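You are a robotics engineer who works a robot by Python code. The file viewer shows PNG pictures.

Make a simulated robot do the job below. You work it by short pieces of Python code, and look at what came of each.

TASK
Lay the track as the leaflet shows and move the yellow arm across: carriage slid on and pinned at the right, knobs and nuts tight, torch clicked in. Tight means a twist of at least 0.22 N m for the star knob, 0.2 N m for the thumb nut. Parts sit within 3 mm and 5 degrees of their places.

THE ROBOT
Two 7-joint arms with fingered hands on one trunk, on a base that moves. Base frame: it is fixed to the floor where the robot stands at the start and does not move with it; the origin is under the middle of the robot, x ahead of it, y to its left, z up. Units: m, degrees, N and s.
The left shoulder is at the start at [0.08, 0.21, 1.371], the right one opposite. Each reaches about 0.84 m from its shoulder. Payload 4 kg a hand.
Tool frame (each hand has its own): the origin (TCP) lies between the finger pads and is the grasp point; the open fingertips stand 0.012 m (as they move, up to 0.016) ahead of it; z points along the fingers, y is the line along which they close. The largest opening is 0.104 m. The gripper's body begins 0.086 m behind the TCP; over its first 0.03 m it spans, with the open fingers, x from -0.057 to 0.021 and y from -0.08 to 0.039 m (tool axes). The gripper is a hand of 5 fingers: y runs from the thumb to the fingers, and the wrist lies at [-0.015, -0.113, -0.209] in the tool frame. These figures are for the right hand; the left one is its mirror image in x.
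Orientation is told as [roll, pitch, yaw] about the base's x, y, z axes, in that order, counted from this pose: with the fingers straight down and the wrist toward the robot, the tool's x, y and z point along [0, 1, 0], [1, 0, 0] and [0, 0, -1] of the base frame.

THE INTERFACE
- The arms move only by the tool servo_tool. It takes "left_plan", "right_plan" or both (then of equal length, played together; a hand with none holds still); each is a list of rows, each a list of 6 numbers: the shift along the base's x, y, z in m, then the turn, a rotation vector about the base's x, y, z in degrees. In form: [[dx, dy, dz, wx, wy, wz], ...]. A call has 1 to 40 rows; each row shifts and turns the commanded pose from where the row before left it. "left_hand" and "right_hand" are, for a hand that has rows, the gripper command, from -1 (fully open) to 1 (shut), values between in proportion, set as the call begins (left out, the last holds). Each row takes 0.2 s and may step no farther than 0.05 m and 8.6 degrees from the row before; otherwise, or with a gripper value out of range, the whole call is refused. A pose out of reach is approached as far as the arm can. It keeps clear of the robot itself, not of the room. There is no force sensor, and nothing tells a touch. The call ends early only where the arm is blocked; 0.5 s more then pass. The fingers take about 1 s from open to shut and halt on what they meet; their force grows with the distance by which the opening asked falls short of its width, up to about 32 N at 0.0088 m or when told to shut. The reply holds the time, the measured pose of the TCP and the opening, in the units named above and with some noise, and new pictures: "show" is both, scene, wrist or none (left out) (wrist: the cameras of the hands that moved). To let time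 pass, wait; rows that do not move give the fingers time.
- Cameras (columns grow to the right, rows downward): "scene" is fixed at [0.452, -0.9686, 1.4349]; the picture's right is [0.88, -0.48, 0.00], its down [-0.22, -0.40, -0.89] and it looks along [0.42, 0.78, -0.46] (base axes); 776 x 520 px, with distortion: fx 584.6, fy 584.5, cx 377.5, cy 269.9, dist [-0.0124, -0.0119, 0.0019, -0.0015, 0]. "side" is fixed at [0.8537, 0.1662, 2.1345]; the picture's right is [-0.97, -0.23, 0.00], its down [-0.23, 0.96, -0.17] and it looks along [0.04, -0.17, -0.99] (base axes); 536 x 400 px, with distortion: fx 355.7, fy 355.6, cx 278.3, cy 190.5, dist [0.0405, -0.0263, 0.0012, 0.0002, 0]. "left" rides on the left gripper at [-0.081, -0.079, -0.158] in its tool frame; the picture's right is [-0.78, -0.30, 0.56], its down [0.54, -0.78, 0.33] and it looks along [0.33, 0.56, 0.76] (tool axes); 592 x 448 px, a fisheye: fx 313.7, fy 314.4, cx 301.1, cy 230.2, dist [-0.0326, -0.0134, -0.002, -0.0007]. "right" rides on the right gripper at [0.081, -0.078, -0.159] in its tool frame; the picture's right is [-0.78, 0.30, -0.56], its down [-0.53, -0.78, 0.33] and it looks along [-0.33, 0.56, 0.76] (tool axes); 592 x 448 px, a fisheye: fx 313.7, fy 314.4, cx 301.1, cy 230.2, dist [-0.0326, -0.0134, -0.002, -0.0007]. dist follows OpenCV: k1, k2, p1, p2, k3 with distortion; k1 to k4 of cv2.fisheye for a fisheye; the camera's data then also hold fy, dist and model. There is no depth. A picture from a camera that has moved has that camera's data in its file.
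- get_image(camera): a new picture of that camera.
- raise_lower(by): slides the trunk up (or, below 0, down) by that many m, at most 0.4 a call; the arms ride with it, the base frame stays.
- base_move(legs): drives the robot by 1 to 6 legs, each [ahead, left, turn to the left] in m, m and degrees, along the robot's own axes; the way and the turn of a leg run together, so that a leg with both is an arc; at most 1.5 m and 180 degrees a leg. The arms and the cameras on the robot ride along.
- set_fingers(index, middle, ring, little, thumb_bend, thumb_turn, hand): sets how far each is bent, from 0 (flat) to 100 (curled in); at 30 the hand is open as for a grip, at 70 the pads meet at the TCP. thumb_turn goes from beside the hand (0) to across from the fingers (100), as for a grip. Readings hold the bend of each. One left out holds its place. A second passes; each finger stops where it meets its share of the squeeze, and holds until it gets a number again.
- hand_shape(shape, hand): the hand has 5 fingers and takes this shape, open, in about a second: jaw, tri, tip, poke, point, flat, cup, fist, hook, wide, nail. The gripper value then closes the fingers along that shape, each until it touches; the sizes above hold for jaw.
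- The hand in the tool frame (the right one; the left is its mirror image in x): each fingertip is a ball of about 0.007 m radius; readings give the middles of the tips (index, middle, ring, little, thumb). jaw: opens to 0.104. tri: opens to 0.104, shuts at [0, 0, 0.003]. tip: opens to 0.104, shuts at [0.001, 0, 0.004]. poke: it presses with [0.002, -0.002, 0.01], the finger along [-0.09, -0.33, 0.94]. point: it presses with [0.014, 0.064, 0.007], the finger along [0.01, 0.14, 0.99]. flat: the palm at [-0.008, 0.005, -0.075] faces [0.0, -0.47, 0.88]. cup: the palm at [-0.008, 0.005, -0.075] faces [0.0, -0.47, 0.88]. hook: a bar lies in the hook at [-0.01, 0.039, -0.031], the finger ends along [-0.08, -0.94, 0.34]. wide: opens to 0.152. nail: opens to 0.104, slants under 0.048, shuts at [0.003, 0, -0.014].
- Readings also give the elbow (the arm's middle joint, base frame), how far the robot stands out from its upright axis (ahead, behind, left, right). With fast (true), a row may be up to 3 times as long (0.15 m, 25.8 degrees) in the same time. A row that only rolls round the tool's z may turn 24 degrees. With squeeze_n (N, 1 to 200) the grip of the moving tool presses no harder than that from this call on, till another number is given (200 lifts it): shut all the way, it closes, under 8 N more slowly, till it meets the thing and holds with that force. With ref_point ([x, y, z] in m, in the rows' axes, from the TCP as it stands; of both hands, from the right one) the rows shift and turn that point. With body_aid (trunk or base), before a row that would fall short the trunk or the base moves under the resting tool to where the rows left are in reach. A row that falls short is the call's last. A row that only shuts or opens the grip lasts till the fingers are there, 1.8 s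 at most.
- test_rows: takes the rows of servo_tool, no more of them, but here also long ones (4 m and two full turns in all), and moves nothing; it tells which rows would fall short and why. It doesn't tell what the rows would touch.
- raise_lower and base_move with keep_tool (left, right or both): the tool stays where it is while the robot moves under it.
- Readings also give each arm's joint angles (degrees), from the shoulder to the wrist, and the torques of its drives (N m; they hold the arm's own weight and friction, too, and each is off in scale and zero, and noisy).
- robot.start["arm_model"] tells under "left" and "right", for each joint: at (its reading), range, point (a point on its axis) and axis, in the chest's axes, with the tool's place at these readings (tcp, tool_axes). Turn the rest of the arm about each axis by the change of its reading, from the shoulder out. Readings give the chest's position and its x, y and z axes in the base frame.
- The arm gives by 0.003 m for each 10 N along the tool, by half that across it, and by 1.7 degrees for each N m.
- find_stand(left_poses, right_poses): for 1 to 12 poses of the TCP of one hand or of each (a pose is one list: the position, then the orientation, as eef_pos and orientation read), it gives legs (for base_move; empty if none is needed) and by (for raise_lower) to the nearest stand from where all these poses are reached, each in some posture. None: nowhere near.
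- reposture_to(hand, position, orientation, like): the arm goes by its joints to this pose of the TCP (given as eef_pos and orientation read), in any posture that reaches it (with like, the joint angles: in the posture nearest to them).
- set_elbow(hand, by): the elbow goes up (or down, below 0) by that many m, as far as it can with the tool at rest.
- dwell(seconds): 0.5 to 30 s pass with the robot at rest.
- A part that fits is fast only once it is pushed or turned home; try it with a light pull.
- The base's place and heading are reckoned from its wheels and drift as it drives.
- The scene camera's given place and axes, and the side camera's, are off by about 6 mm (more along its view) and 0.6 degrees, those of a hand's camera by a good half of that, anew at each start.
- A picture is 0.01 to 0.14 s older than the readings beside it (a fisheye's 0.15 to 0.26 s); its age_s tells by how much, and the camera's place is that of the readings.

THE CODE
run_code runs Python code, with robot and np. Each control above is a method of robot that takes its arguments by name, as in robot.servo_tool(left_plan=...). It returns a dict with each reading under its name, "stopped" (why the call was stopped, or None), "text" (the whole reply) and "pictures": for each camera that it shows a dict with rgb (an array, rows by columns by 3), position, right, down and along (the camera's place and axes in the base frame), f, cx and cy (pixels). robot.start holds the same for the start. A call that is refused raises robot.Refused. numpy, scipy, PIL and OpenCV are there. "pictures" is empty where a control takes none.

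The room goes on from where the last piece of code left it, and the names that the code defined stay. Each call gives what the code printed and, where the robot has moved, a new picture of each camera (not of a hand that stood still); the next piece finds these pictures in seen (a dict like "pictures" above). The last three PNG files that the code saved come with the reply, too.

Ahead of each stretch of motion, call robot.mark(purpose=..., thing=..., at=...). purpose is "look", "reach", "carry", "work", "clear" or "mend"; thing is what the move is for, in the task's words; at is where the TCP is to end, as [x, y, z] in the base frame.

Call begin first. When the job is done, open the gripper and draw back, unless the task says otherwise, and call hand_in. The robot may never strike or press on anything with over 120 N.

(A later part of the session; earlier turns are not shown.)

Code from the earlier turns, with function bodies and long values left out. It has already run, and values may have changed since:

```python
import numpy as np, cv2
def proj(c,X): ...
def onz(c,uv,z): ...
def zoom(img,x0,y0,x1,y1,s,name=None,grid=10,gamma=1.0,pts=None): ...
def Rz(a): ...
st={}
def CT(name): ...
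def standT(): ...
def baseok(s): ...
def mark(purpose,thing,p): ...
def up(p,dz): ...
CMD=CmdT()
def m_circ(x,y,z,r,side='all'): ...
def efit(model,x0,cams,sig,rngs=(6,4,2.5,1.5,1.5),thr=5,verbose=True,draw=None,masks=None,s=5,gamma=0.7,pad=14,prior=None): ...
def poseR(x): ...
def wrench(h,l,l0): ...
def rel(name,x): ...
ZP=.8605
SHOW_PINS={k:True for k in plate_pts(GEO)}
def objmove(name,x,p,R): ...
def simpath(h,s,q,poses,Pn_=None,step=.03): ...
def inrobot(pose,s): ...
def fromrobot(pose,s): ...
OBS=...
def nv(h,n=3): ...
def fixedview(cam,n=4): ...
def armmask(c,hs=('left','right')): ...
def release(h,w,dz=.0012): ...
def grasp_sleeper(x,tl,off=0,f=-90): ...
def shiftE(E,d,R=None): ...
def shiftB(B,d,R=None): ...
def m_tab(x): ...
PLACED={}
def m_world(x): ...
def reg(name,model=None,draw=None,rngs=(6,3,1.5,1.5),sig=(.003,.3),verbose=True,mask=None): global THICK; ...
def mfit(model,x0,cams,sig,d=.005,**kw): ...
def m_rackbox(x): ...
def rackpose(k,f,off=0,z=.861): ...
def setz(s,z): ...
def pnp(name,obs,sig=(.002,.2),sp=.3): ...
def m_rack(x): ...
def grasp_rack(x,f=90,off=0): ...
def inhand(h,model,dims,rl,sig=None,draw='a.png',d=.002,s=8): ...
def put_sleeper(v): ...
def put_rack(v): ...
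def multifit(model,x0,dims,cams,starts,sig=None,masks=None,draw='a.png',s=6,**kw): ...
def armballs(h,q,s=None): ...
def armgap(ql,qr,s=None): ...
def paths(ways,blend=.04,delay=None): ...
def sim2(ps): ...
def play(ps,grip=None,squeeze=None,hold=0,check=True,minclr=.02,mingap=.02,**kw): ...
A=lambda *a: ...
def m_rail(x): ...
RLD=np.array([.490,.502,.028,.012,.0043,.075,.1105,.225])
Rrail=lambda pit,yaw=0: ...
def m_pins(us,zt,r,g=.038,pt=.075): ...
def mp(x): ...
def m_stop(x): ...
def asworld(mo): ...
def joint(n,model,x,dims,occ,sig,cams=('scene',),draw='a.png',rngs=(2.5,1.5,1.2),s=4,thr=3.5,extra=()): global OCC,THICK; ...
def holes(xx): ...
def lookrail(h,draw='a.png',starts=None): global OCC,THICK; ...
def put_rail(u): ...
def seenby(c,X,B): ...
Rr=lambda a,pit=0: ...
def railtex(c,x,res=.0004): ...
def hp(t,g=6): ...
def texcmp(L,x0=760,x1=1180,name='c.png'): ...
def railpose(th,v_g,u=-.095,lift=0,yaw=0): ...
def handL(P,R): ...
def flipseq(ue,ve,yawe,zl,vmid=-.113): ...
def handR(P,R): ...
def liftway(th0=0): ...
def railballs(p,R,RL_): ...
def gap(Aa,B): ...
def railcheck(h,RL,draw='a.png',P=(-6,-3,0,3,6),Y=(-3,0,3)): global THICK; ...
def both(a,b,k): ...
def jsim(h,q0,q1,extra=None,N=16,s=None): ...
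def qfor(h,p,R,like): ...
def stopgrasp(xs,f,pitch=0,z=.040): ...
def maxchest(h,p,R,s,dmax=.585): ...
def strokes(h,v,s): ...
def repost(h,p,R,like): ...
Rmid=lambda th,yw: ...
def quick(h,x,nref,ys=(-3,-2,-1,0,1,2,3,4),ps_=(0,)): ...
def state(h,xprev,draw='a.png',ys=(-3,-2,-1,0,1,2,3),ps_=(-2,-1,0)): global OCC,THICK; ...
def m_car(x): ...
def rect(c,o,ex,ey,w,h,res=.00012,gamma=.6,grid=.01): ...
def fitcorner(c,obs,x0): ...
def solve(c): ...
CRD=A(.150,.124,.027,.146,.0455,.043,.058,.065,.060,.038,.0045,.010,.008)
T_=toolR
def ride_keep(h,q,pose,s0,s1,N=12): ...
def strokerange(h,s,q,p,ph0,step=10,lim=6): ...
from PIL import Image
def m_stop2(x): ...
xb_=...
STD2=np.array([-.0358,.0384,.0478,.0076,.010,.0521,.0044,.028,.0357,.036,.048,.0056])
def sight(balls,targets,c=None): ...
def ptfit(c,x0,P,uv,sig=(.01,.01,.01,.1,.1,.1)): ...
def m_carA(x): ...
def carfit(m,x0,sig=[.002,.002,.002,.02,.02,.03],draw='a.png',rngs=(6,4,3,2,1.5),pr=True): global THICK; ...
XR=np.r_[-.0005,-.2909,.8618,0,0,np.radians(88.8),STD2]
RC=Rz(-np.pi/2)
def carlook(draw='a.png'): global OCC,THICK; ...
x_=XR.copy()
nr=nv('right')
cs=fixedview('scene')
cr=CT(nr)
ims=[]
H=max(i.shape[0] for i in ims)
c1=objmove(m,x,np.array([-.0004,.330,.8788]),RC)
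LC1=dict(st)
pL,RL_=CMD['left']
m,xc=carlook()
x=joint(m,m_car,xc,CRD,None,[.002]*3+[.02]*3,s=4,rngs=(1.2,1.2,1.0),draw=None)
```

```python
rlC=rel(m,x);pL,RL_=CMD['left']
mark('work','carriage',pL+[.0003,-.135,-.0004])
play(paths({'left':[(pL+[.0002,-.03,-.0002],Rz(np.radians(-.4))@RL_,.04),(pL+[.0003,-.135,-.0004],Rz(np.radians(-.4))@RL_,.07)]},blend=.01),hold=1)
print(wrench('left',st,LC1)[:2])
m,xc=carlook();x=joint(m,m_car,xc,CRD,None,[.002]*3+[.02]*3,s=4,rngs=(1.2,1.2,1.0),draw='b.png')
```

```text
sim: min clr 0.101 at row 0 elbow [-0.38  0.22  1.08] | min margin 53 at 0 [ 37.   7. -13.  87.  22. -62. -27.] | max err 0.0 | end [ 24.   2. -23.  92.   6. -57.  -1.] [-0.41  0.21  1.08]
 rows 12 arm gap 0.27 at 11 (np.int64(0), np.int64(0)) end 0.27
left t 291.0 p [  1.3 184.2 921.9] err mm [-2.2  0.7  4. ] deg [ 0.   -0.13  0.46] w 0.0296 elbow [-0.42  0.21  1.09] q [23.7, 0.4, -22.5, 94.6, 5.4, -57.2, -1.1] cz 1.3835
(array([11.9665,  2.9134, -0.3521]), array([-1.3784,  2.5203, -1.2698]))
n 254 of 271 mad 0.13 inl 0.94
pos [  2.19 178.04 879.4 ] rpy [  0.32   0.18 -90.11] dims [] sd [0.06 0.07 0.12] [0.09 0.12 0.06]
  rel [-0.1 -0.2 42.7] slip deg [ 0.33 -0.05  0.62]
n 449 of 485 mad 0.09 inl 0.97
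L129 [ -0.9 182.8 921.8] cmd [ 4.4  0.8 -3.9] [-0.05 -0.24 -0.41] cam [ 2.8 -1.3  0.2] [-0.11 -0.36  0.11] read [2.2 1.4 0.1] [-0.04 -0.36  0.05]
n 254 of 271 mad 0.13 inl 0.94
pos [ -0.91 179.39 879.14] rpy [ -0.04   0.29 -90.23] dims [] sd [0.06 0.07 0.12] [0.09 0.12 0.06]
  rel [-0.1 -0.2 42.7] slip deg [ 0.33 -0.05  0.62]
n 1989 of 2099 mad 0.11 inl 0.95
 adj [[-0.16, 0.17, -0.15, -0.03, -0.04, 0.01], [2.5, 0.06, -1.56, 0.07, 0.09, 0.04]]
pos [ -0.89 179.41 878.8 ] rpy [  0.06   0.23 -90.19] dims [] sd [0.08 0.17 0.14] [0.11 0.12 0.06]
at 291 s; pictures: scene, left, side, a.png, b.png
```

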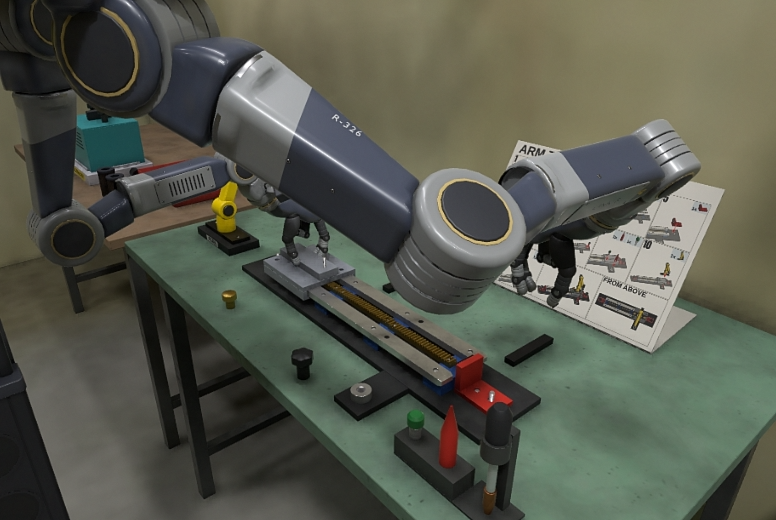

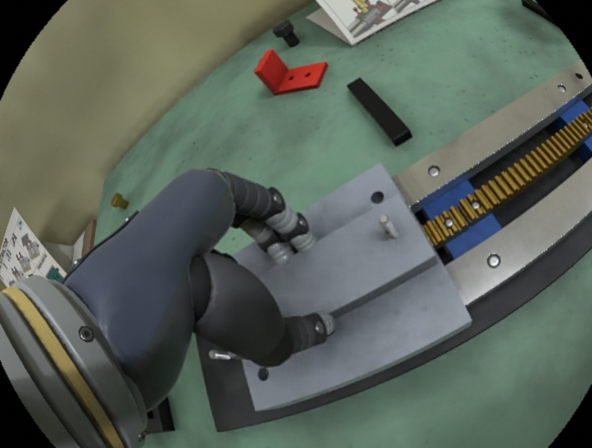

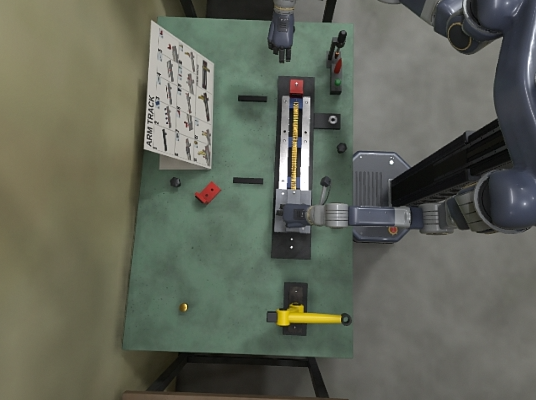

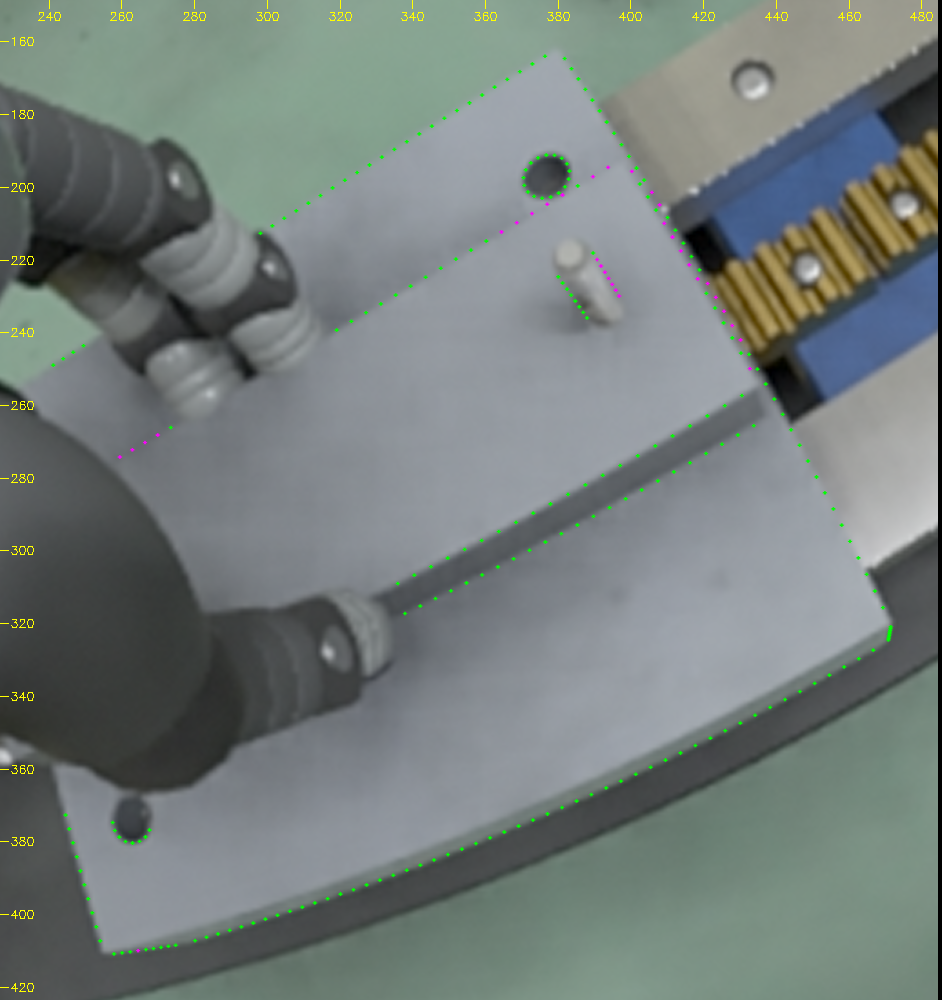

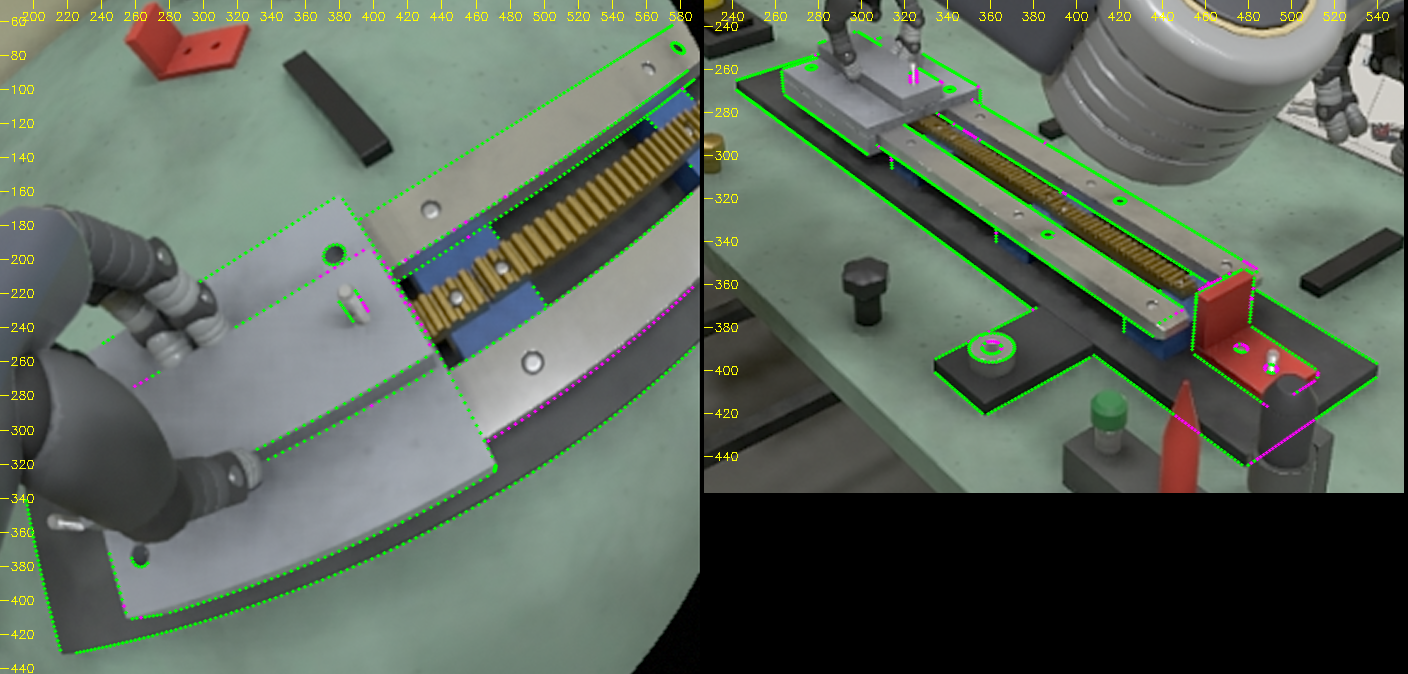

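```python
rlC=rel(m,x);pL,RL_=CMD['left'];print(RLD)
mark('work','carriage',pL+[.0008,-.35,-.0025])
play(paths({'left':[(pL+[.0005,-.03,-.0025],RL_,.06),(pL+[.0008,-.195,-.0025],RL_,.12)]},blend=.01),hold=1)
m,xc=carlook();x=joint(m,m_car,xc,CRD,None,[.002]*3+[.02]*3,s=3,rngs=(1.2,1.2,1.0),draw=None)
def m_hole(x): return x[:3],np.eye(3),m_circ(0,0,0,x[3]),[]
for u in(-.038,.038):
    h,sd=efit(m_hole,np.array([u,-.110,.8952,.0045]),[CT(m)],[.003,.003,0,.001],rngs=(3,2,1.5),thr=3,draw='b.png' if u<0 else None,s=14);print((h*1000).round(2),(sd*1000).round(2))
```

```text
[0.485  0.502  0.028  0.012  0.0043 0.075  0.11   0.225 ]
 sim: min clr 0.164 at row 9 elbow [-0.33  0.22  1.09] | min margin 53 at 9 [ -2.  15. -39.  81. -14. -62.  47.] | max err 0.0 | end [ -2.  15. -39.  81. -14. -62.  47.] [-0.33  0.22  1.09]
 rows 10 arm gap 0.208 at 9 (np.int64(5), np.int64(7)) end 0.208
left t 293.4 p [  1.7 -12.5 921.5] err mm [-2.6 -1.1  6.1] deg [ 0.   -0.33  0.36] w 0.0277 elbow [-0.34  0.22  1.09] q [-0.2, 14.5, -42.4, 82.8, -14.4, -63.4, 48.5] cz 1.3845
n 250 of 270 mad 0.12 inl 0.93
pos [  1.24 -16.57 879.12] rpy [  0.12   0.07 -90.74] dims [] sd [0.06 0.07 0.13] [0.1  0.13 0.06]
  rel [ 1.  -0.6 42.9] slip deg [ 0.41 -0.22  0.43]
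n 499 of 668 mad 0.18 inl 0.84
L130 [ -0.2 -12.1 921.6] cmd [ 4.5  0.6 -6.2] [ 0.04  0.24 -0.45] cam [ 1.4 -2.2  0.4] [ 0.12 -0.01 -0.12] read [ 1.9 -0.5 -0.1] [ 0.05 -0.09 -0.09]
n 250 of 270 mad 0.12 inl 0.93
pos [ -0.2  -14.41 878.76] rpy [  0.11  -0.05 -90.62] dims [] sd [0.06 0.07 0.13] [0.1  0.13 0.06]
  rel [ 1.  -0.6 42.9] slip deg [ 0.41 -0.22  0.43]
n 1917 of 2249 mad 0.11 inl 0.93
 adj [[0.04, 0.52, -0.36, -0.17, 0.0, -0.01], [1.71, -0.2, -1.81, 0.06, 0.01, 0.06]]
pos [ -0.12 -14.48 878.1 ] rpy [  0.16  -0.17 -90.6 ] dims [] sd [0.08 0.15 0.16] [0.11 0.12 0.06]
n 9 of 18 mad 0.19 inl 0.89
[ -38.84 -110.08  895.2     4.58] [0.26 0.3  0.   0.21]
n 12 of 20 mad 0.4 inl 0.58
[  38.24 -109.27  895.2     5.12] [0.35 0.59 0.   0.37]
at 293 s; pictures: scene, left, side, a.png, b.png
```

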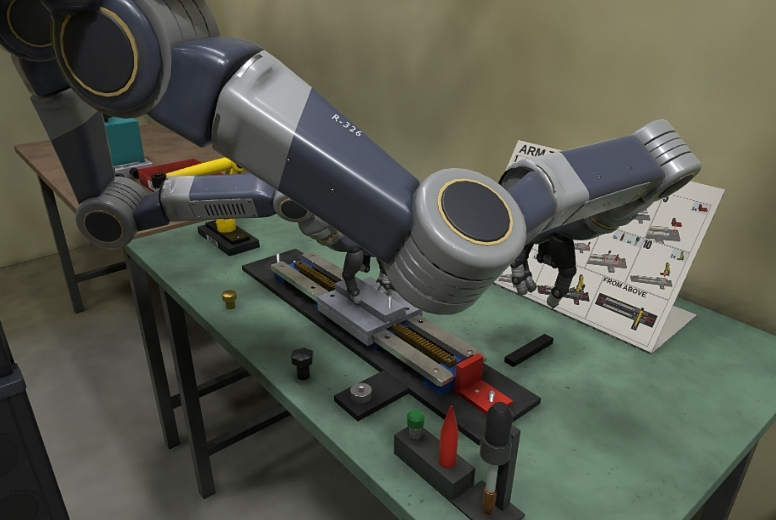

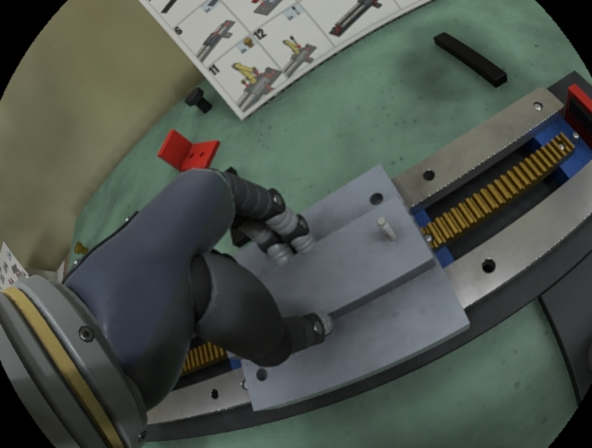

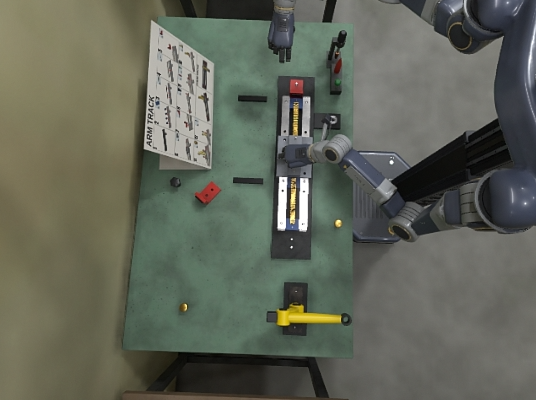

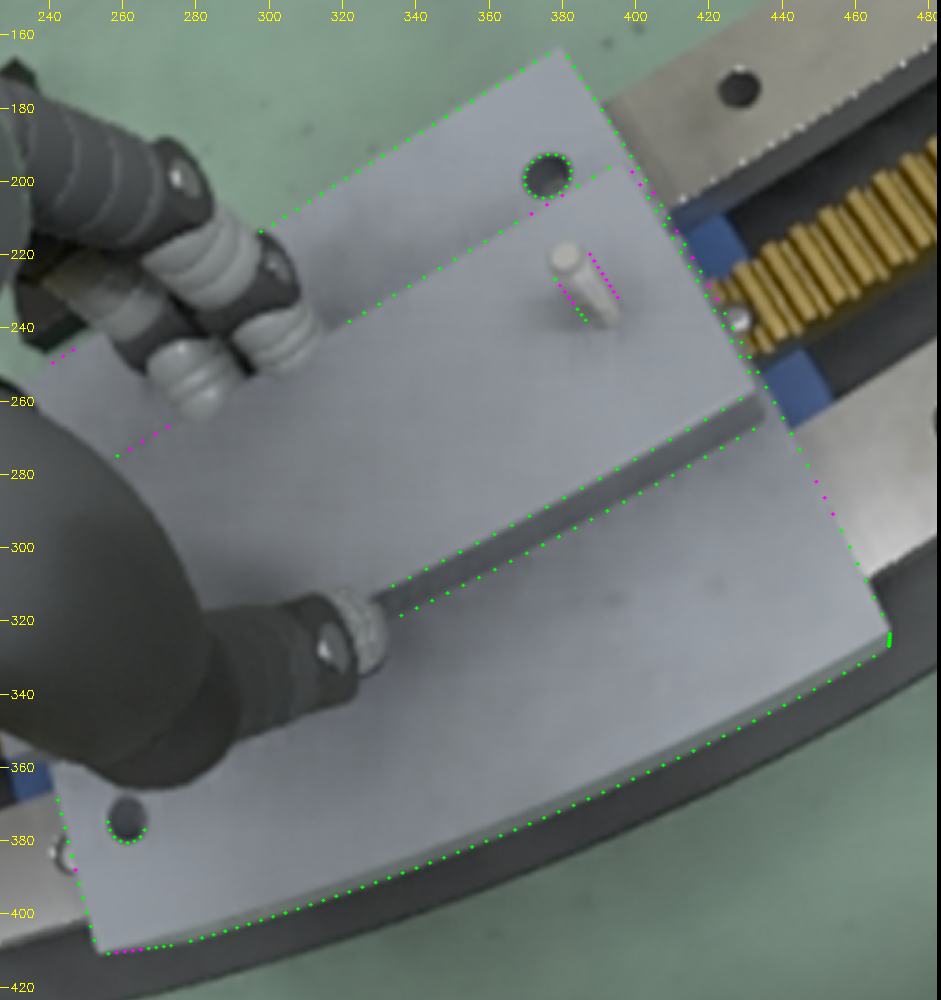

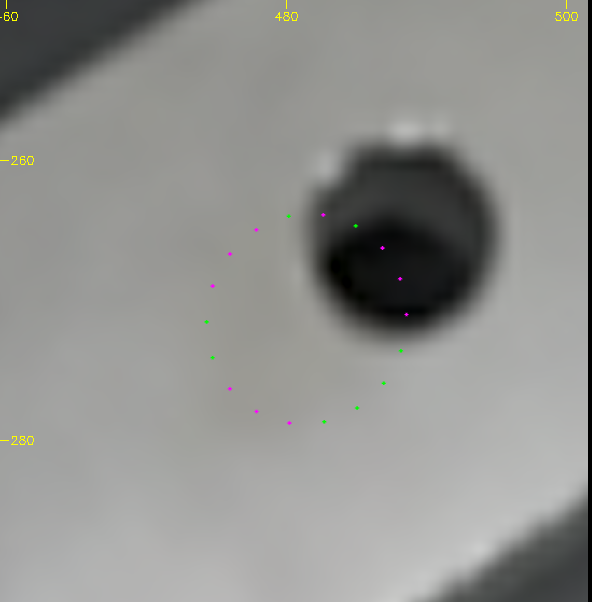

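```python
c=CT(m)
pts=np.array([[u,v,.8952] for u in(-.038,.038) for v in(-.225,-.110,-.075,.075,.110)]+[[0,-.217,.8942],[0,-.083,.8942],[-.024,-.2526,.9139],[.024,-.2526,.9139]])
zoom(c['rgb'],390,60,592,330,4,'a.png',grid=20,gamma=.6,pts=proj(c,pts))
for px in[(488.2,265.5),(428.5,175),(538.5,105.5),(214.5,394.5),(245,384)]:
    print(px,(np.array(onz(c,px,.8952))*1000).round(1))
c=CT(nr)
zoom(c['rgb'],140,30,330,260,4,'b.png',grid=20,gamma=.6,pts=proj(c,pts))
for px in[(220.3,126.3),(267,156),(270,56.5),(303,79)]:
    print(px,(np.array(onz(c,px,.8952))*1000).round(1))
```

```text
(488.2, 265.5) [ -38.1 -115.6  895.2]
(428.5, 175) [  37.8 -115.5  895.2]
(538.5, 105.5) [  37.4 -231.5  895.2]
(214.5, 394.5) [-38.7 103.9 895.2]
(245, 384) [-38.2  69.7 895.2]
(220.3, 126.3) [ -38.1 -110.5  895.2]
(267, 156) [  38.  -111.1  895.2]
(270, 56.5) [-38.  109.1 895.2]
(303, 79) [ 38.  109.2 895.2]
at 293 s; pictures: a.png, b.png
```

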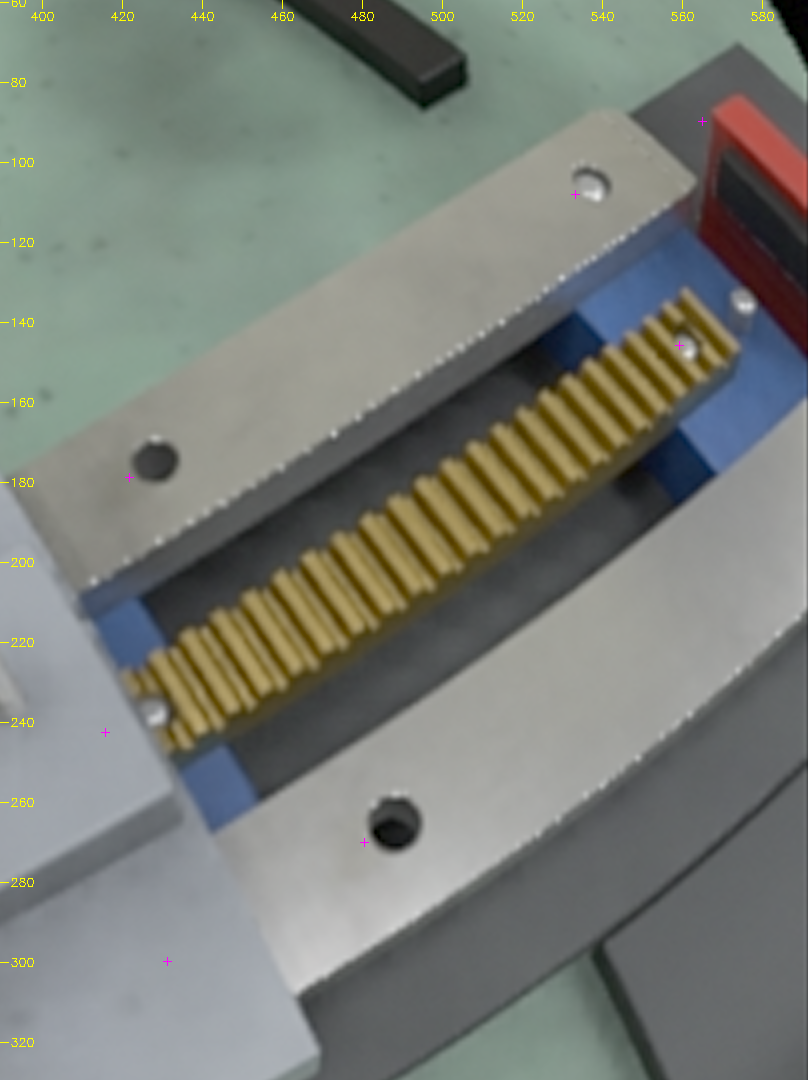

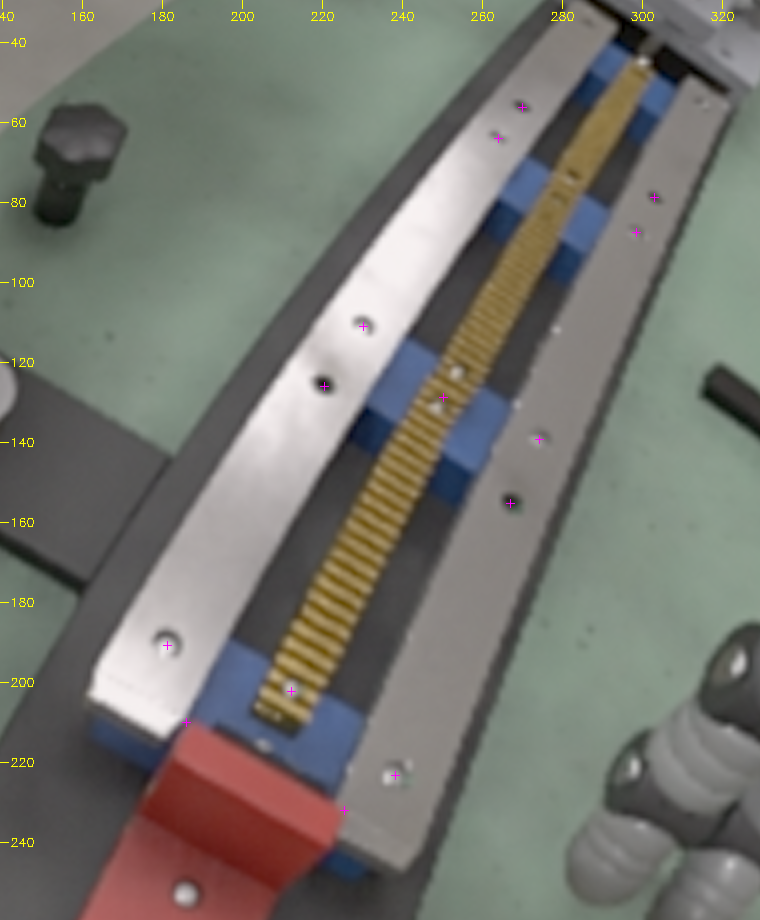

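```python
rlC=rel(m,x);pL,RL_=CMD['left'];tg=np.array([pL[0]+.0002,-.1638,pL[2]+.001])
mark('work','carriage',tg)
play(paths({'left':[(tg,Rz(np.radians(.3))@RL_,.10)]}),hold=3)
m,xc=carlook(None);x=joint(m,m_car,xc,CRD,None,[.002]*3+[.02]*3,s=3,rngs=(1.2,1.2,1.0),draw='b.png')
```

```text
sim: min clr 0.154 at row 8 elbow [-0.24  0.14  1.14] | min margin 49 at 6 [-23.  33. -44.  61. -11. -66.  70.] | max err 0.0 | end [-29.  37. -43.  54. -10. -65.  73.] [-0.24  0.14  1.14]
 rows 9 arm gap 0.094 at 8 (np.int64(5), np.int64(7)) end 0.094
left t 295.9 p [   1.7 -166.8  923.4] err mm [-2.9 -3.   7. ] deg [ 0.1  -0.43 -0.04] w 0.0273 elbow [-0.25  0.14  1.13] q [-29.3, 36.4, -42.2, 56.5, -11.0, -66.9, 73.2] cz 1.3847
n 247 of 269 mad 0.12 inl 0.95
pos [   3.35 -168.95  879.35] rpy [  0.25   0.07 -90.32] dims [] sd [0.06 0.07 0.12] [0.09 0.12 0.06]
  rel [ 1.3 -0.5 43.2] slip deg [ 0.02 -0.13 -0.4 ]
n 468 of 503 mad 0.13 inl 0.81
L131 [  -0.6 -164.8  921.5] cmd [ 5.1  1.  -5.2] [-0.07  0.55 -0.09] cam [ 3.8 -2.3  1. ] [ 0.09  0.18 -0.07] read [ 2.2 -2.   1.9] [ 0.03  0.13 -0.14]
n 247 of 269 mad 0.12 inl 0.95
pos [  -0.3  -166.75  878.36] rpy [  0.43  -0.02 -90.25] dims [] sd [0.06 0.07 0.12] [0.09 0.12 0.06]
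  rel [ 1.3 -0.5 43.2] slip deg [ 0.02 -0.13 -0.4 ]
n 1911 of 2098 mad 0.12 inl 0.93
 adj [[-0.09, 0.02, -0.05, -0.0, -0.02, -0.0], [1.66, -0.34, -2.09, 0.06, -0.01, 0.08]]
pos [  -0.3  -166.73  878.33] rpy [  0.45  -0.01 -90.25] dims [] sd [0.08 0.09 0.15] [0.11 0.12 0.06]
at 296 s; pictures: scene, left, side, b.png
```

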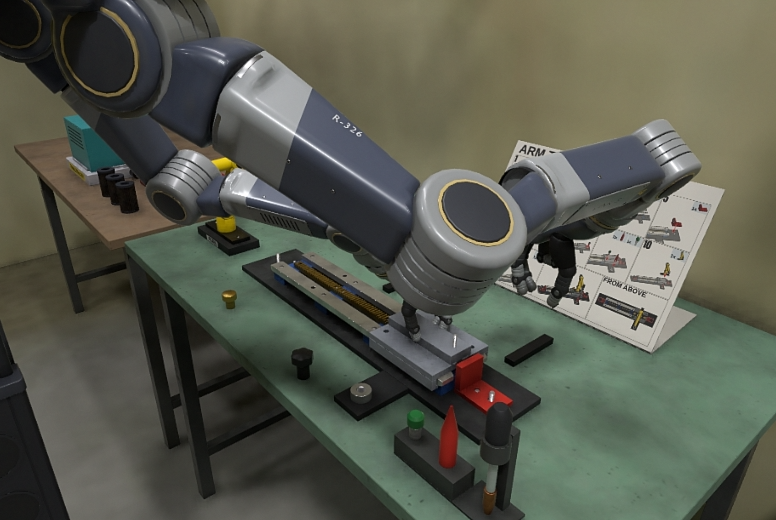

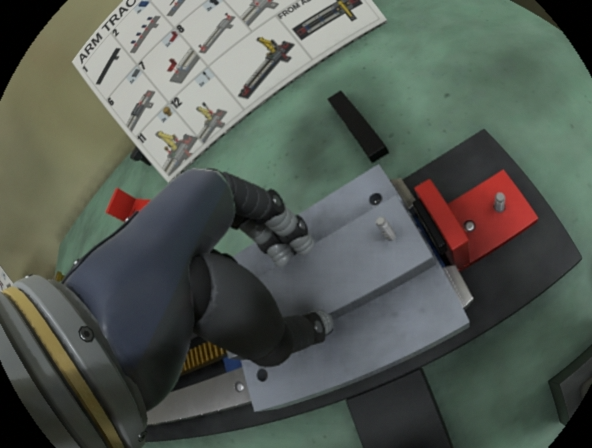

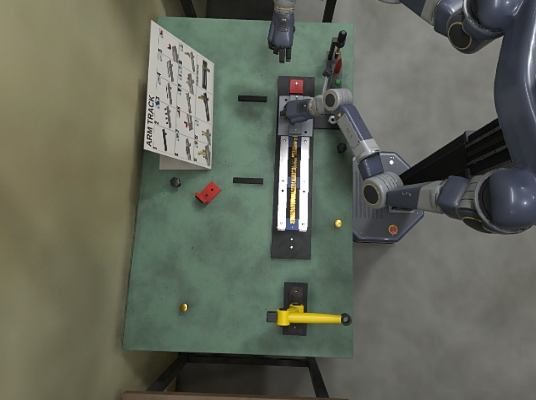

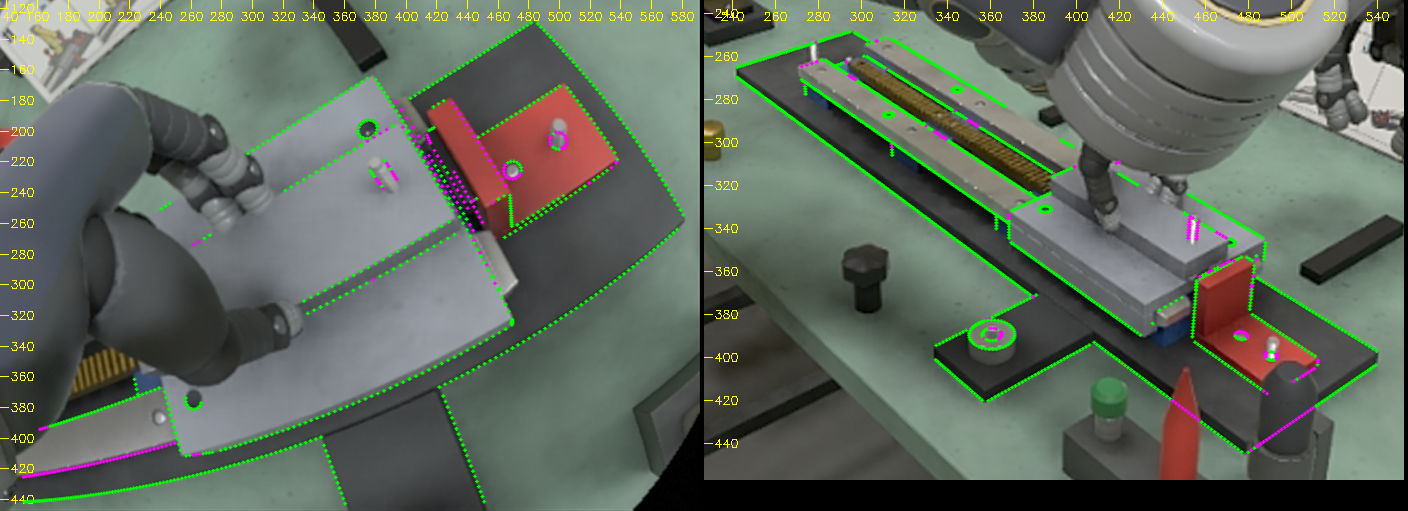

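```python
def holes(m):
    o=[]
    for x0,nm in(([-.038,-.075,.8952,.0043],'a.png'),(np.r_[(x[:3]+poseR(x)@[-.06,-.038,.027]),.0045],'b.png')):
        h,sd=efit(m_hole,np.array(x0),[CT(m)],[.002,.002,0,.0005],rngs=(2.5,2,1.5),thr=3,draw=nm,s=14);print((h*1000).round(2),(sd*1000).round(2));o.append(h)
    return o
hs=holes(m)
```

```text
n 17 of 17 mad 0.19 inl 0.76
[-38.23 -75.52 895.2    4.44] [0.24 0.25 0.   0.17]
n 9 of 9 mad 0.02 inl 1.0
[ -38.12 -106.73  905.01    4.53] [0.37 0.29 0.   0.28]
at 296 s; pictures: a.png, b.png
```

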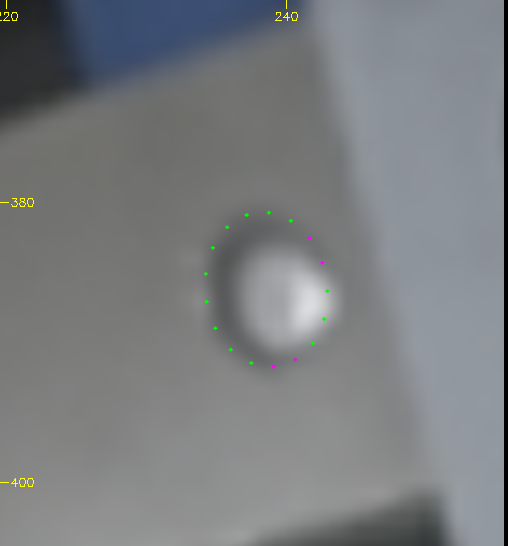

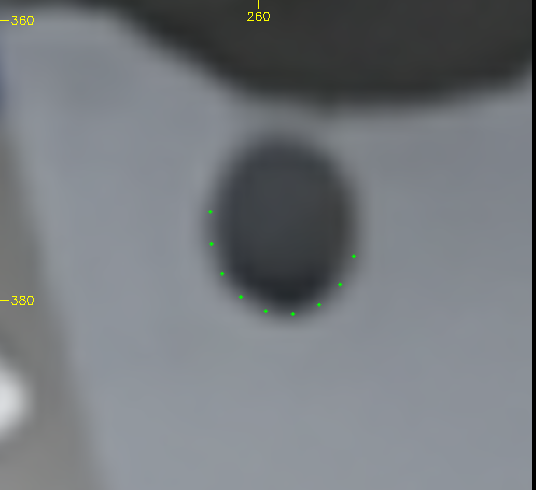

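```python
rlC=rel(m,x);pL,RL_=CMD['left']
mark('work','carriage',pL+[0,-.0036,0])
play(paths({'left':[(pL+[0,-.0036,0],RL_,.012)]}),hold=3,check=False)
m,xc=carlook(None);x=joint(m,m_car,xc,CRD,None,[.002]*3+[.02]*3,s=3,rngs=(1.2,1.2,1.0),draw=None);hs=holes(m)
```

```text
left t 297.0 p [   3.5 -167.4  921.3] err mm [-1.1 -0.   4.9] deg [ 0.1  -0.33  0.06] w 0.0274 elbow [-0.24  0.14  1.13] q [-29.7, 36.8, -42.0, 55.8, -10.9, -66.8, 73.5] cz 1.3847
n 250 of 270 mad 0.11 inl 0.94
pos [   2.51 -167.68  878.38] rpy [  0.21   0.16 -89.63] dims [] sd [0.06 0.07 0.12] [0.09 0.12 0.06]
  rel [ 1.2 -0.6 43.2] slip deg [-0.02 -0.06 -0.61]
n 472 of 503 mad 0.14 inl 0.8
L132 [   0.2 -165.9  921.3] cmd [ 4.3 -1.5 -4.9] [-0.01  0.52 -0.12] cam [2.3 0.  0.3] [ 0.3   0.17 -0.01] read [ 3.3 -1.6  0. ] [ 0.09  0.2  -0.06]
n 250 of 270 mad 0.11 inl 0.94
pos [   0.37 -167.95  878.11] rpy [  0.37  -0.15 -89.61] dims [] sd [0.06 0.07 0.12] [0.09 0.12 0.06]
  rel [ 1.2 -0.6 43.2] slip deg [-0.02 -0.06 -0.61]
n 1912 of 2093 mad 0.12 inl 0.93
 adj [[-0.17, -0.28, 0.02, 0.07, -0.04, -0.0], [1.69, -0.37, -2.15, 0.07, -0.01, 0.08]]
pos [   0.34 -167.97  878.28] rpy [  0.41  -0.06 -89.62] dims [] sd [0.08 0.1  0.15] [0.11 0.12 0.06]
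n 17 of 17 mad 0.21 inl 0.76
[-38.32 -75.58 895.2    4.46] [0.24 0.27 0.   0.17]
n 9 of 9 mad 0.06 inl 1.0
[ -38.28 -108.24  904.94    4.48] [0.37 0.3  0.   0.29]
at 297 s; pictures: scene, side, a.png, b.png
```

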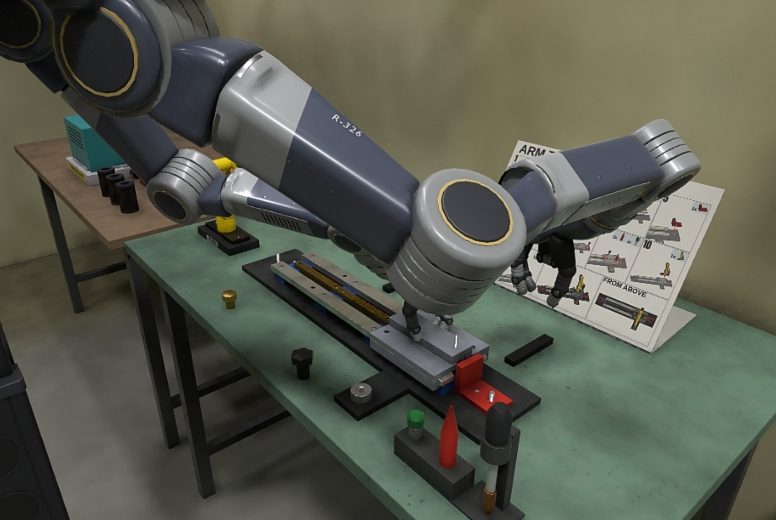

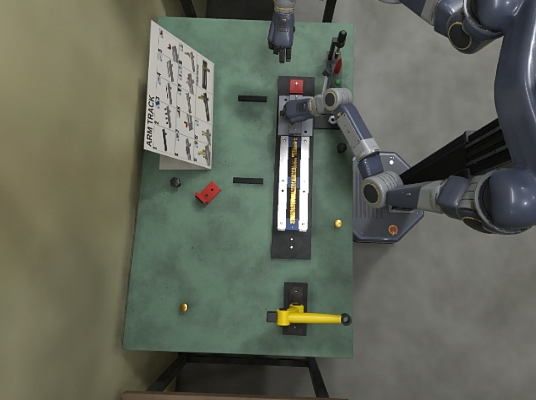

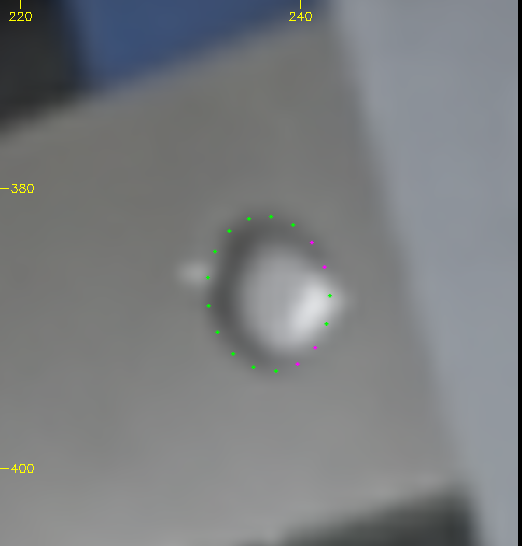

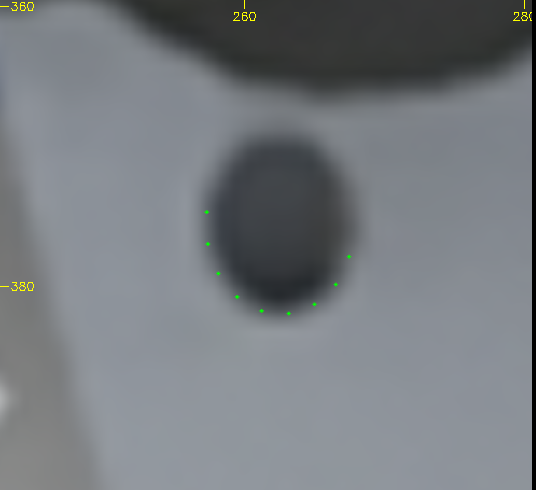

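```python
rlC=rel(m,x);pL,RL_=CMD['left']
play(paths({'left':[(pL+[-.0003,-.0022,0],RL_,.012)]}),hold=3,check=False)
m,xc=carlook(None);x=joint(m,m_car,xc,CRD,None,[.002]*3+[.02]*3,s=3,rngs=(1.2,1.2,1.0),draw=None);hs=holes(m)
```

```text
left t 297.9 p [   1.9 -170.2  922.1] err mm [-2.4 -0.6  5.7] deg [ 0.1  -0.53  0.26] w 0.0273 elbow [-0.24  0.13  1.13] q [-30.3, 37.3, -42.0, 55.0, -10.8, -66.7, 73.9] cz 1.3832
n 251 of 270 mad 0.12 inl 0.93
pos [   3.19 -172.89  879.5 ] rpy [  0.16   0.02 -89.54] dims [] sd [0.06 0.07 0.12] [0.1  0.12 0.06]
  rel [ 1.4 -0.7 43.3] slip deg [ 0.07  0.   -0.16]
n 436 of 467 mad 0.21 inl 0.74
L133 [   0.8 -167.8  920.4] cmd [ 3.4 -1.8 -4. ] [ 0.6   0.19 -0.13] cam [ 2.4 -3.3  2.4] [ 0.75 -0.2  -0.07] read [ 1.  -2.4  1.7] [ 0.7  -0.33  0.13]
n 251 of 270 mad 0.12 inl 0.93
pos [   0.66 -170.18  877.1 ] rpy [ -0.05  -0.73 -89.47] dims [] sd [0.06 0.07 0.12] [0.09 0.12 0.06]
  rel [ 1.4 -0.7 43.3] slip deg [ 0.07  0.   -0.16]
n 1877 of 2062 mad 0.15 inl 0.91
 adj [[-0.18, 0.07, 0.29, 0.03, -0.04, -0.01], [1.93, 0.27, -3.68, 0.09, -0.06, 0.08]]
pos [   0.64 -169.93  877.53] rpy [  0.06  -0.46 -89.44] dims [] sd [0.08 0.1  0.15] [0.11 0.13 0.06]
n 16 of 16 mad 0.26 inl 0.81
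[-38.41 -75.88 895.2    4.32] [0.25 0.27 0.   0.18]
n 9 of 9 mad 0.04 inl 1.0
[ -37.97 -110.24  904.      4.48] [0.37 0.29 0.   0.28]
at 298 s; pictures: scene, left, side, a.png, b.png
```

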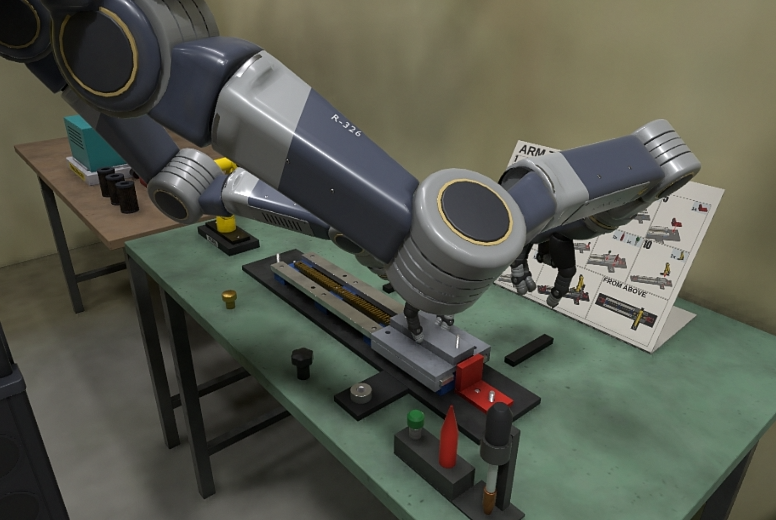

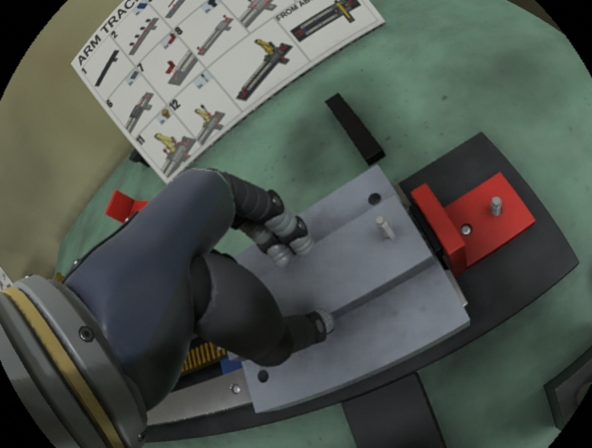

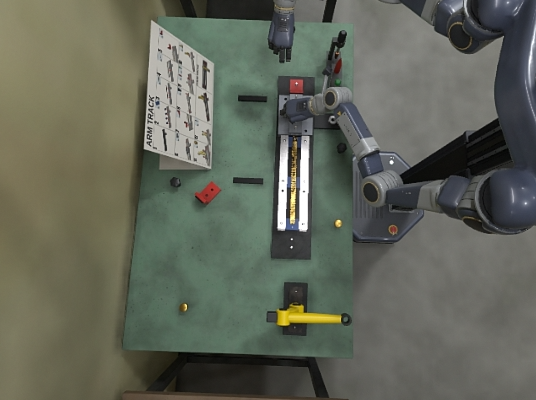

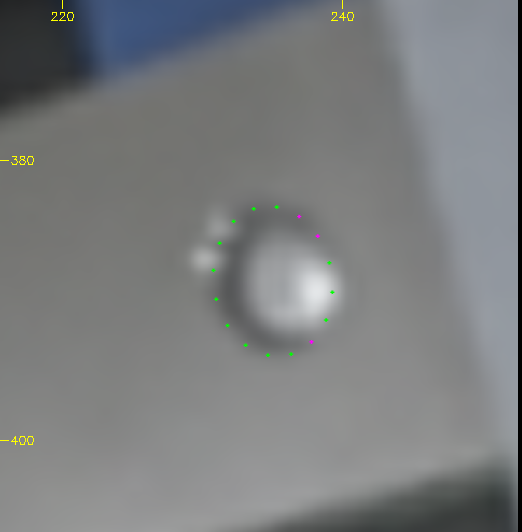

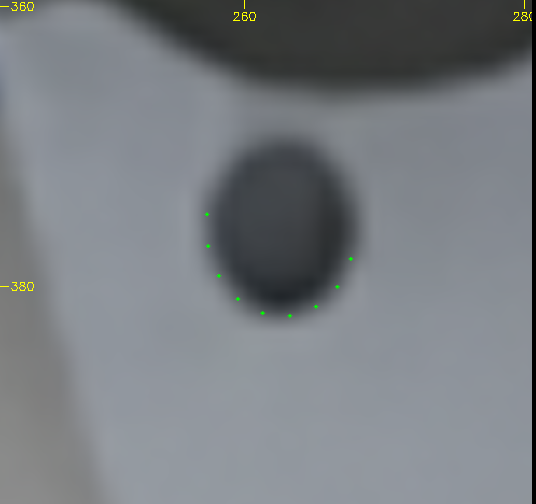

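```python
XB=np.r_[xb_[:6],STD2];gB=stopgrasp(XB,2.5,0,.0455);gL=stopgrasp(np.r_[0,.291,ZP,0,0,-np.pi/2],1.,0,.0455)
Fs=tuple(standT());pL,RL_=CMD['left'];qr=np.array(st['right_joint angles']);ALL=np.vstack(list(OBS.values()))
K2=np.array([.418,.092,.889])
for N in[(-.28,-.06,0,1.384),(-.29,-.04,0,1.384),(-.30,-.04,-10,1.384),(-.30,0.,-15,1.384),(-.29,-.10,0,1.384)]:
    hv=(up(gB[0],.045),gB[1]);rp=fromrobot(inrobot(hv,N),Fs)
    q,r=simpath('left',Fs,st['left_joint angles'],[(pL,RL_),(up(pL,.05),RL_),(up(rp[0],.02),rp[1]),rp]);print(N,baseok(np.array(N[:3])),'ride',rp[0].round(3),q.round(),r)
    q,r=simpath('left',N,q,[hv,gB]);print('   B',q.round(),r)
    q,r=simpath('left',N,q,[gB,(up(gB[0],.05),gB[1]),(up(gL[0],.05),gL[1]),gL]);print('   L',q.round(),r)
    for ph in(-20,0,20):
        q2,r=simpath('left',N,q,[gL,(up(gL[0],.05),gL[1]),(up(K2,.05),T_(ph)),(K2,T_(ph))]);print('   K2',ph,q2.round(),r)
    print('   right clr',gap(armballs('right',qr,N),ALL).round(3))
```

```text
(-0.28, -0.06, 0, 1.384) True ride [0.127 0.209 0.94 ] [  3.  37. -28.  56. -19. -79.  76.] {'clr': 162, 'col': 239, 'mg': 32, 'j': 6, 'q4': 56, 'err': np.float64(0.0)}
   B [  2.  37. -28.  48. -20. -72.  80.] {'clr': 33, 'col': 272, 'mg': 39, 'j': 6, 'q4': 47, 'err': np.float64(0.0)}
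   L [ 107.   13.  -73.   87.   45. -110. -117.] {'clr': 46, 'col': 116, 'mg': 0, 'j': 6, 'q4': 52, 'err': np.float64(0.1)}
   K2 -20 [  5.  56. -45.  14.  56. -31. -26.] {'clr': 32, 'col': 155, 'mg': 0, 'j': 6, 'q4': 13, 'err': np.float64(0.1)}
   K2 0 [  4.  53. -47.  22.  25. -33.  22.] {'clr': 21, 'col': 155, 'mg': 0, 'j': 6, 'q4': 21, 'err': np.float64(0.1)}
   K2 20 [ -2.  55. -46.  17.   7. -41.  55.] {'clr': 5, 'col': 155, 'mg': 0, 'j': 6, 'q4': 16, 'err': np.float64(0.1)}
   right clr 0.133
(-0.29, -0.04, 0, 1.384) True ride [0.137 0.19  0.94 ] [  0.  40. -28.  51. -19. -79.  79.] {'clr': 166, 'col': 239, 'mg': 32, 'j': 6, 'q4': 51, 'err': np.float64(0.0)}
   B [ -1.  40. -29.  42. -19. -72.  83.] {'clr': 33, 'col': 281, 'mg': 39, 'j': 6, 'q4': 42, 'err': np.float64(0.0)}
   L [ 107.   11.  -76.   88.   44. -109. -114.] {'clr': 46, 'col': 117, 'mg': 0, 'j': 6, 'q4': 47, 'err': np.float64(0.0)}
   K2 -20 [ -2.  61. -40.   2.  61. -28. -32.] {'clr': 32, 'col': 150, 'mg': 0, 'j': 6, 'q4': 2, 'err': np.float64(0.6)}
   K2 0 [ -2.  57. -45.  12.  27. -30.  21.] {'clr': 21, 'col': 150, 'mg': 0, 'j': 6, 'q4': 12, 'err': np.float64(0.1)}
   K2 20 [-10.  61. -44.   2.   9. -35.  56.] {'clr': 5, 'col': 150, 'mg': 0, 'j': 6, 'q4': 2, 'err': np.float64(0.2)}
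   right clr 0.141
(-0.3, -0.04, -10, 1.384) True ride [0.104 0.295 0.94 ] [ 12.  33. -24.  61. -23. -80.  74.] {'clr': 132, 'col': 227, 'mg': 30, 'j': 6, 'q4': 56, 'err': np.float64(0.0)}
   B [ 11.  33. -25.  52. -23. -73.  79.] {'clr': 33, 'col': 264, 'mg': 38, 'j': 6, 'q4': 52, 'err': np.float64(0.0)}
   L [ 107.    5.  -54.   89.   33. -115. -125.] {'clr': 46, 'col': 99, 'mg': 0, 'j': 6, 'q4': 57, 'err': np.float64(23.6)}
   K2 -20 [ 19.  51. -46.  25.  48. -34. -18.] {'clr': 32, 'col': 139, 'mg': 0, 'j': 1, 'q4': 24, 'err': np.float64(23.6)}
   K2 0 [ 17.  49. -47.  30.  20. -37.  25.] {'clr': 21, 'col': 139, 'mg': 0, 'j': 1, 'q4': 30, 'err': np.float64(23.6)}
   K2 20 [ 11.  50. -46.  26.   4. -45.  57.] {'clr': 5, 'col': 137, 'mg': 0, 'j': 1, 'q4': 26, 'err': np.float64(23.6)}
   right clr 0.172
(-0.3, 0.0, -15, 1.384) True ride [0.087 0.306 0.94 ] [ 13.  31. -23.  63. -24. -83.  77.] {'clr': 119, 'col': 222, 'mg': 27, 'j': 6, 'q4': 56, 'err': np.float64(0.0)}
   B [ 12.  31. -23.  55. -25. -76.  82.] {'clr': 33, 'col': 255, 'mg': 35, 'j': 6, 'q4': 55, 'err': np.float64(0.0)}
   L [ -26.  -17.   70.   95.   50. -106. -113.] {'clr': 46, 'col': 71, 'mg': 0, 'j': 6, 'q4': 59, 'err': np.float64(0.1)}
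   K2 -20 [-107.  -45.   79.   65.   44.  -40.   17.] {'clr': 32, 'col': 103, 'mg': 0, 'j': 1, 'q4': 64, 'err': np.float64(195.6)}
   K2 0 [-107.  -41.   79.   69.   22.  -52.   48.] {'clr': 21, 'col': 103, 'mg': 0, 'j': 1, 'q4': 68, 'err': np.float64(215.8)}
   K2 20 [-15.  52.  66.  32. -70. -36.  33.] {'clr': 5, 'col': 103, 'mg': 0, 'j': 6, 'q4': 31, 'err': np.float64(0.1)}
   right clr 0.17
(-0.29, -0.1, 0, 1.384) True ride [0.137 0.25  0.94 ] [  8.  38. -27.  55. -19. -76.  72.] {'clr': 160, 'col': 238, 'mg': 34, 'j': 6, 'q4': 54, 'err': np.float64(0.0)}
   B [  6.  37. -27.  46. -20. -68.  76.] {'clr': 33, 'col': 280, 'mg': 43, 'j': 6, 'q4': 46, 'err': np.float64(0.0)}
   L [  97.   22.  -66.   80.   52. -108. -117.] {'clr': 46, 'col': 145, 'mg': 0, 'j': 6, 'q4': 51, 'err': np.float64(0.1)}
   K2 -20 [  4.  61. -37.   2.  64. -30. -43.] {'clr': 32, 'col': 198, 'mg': 0, 'j': 6, 'q4': 2, 'err': np.float64(0.9)}
   K2 0 [  6.  55. -43.  16.  31. -30.  11.] {'clr': 21, 'col': 198, 'mg': 0, 'j': 6, 'q4': 15, 'err': np.float64(0.1)}
   K2 20 [  0.  56. -42.  12.   8. -36.  49.] {'clr': 5, 'col': 198, 'mg': 0, 'j': 6, 'q4': 12, 'err': np.float64(0.1)}
   right clr 0.144
at 298 s; pictures: none, as the robot has not moved
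```

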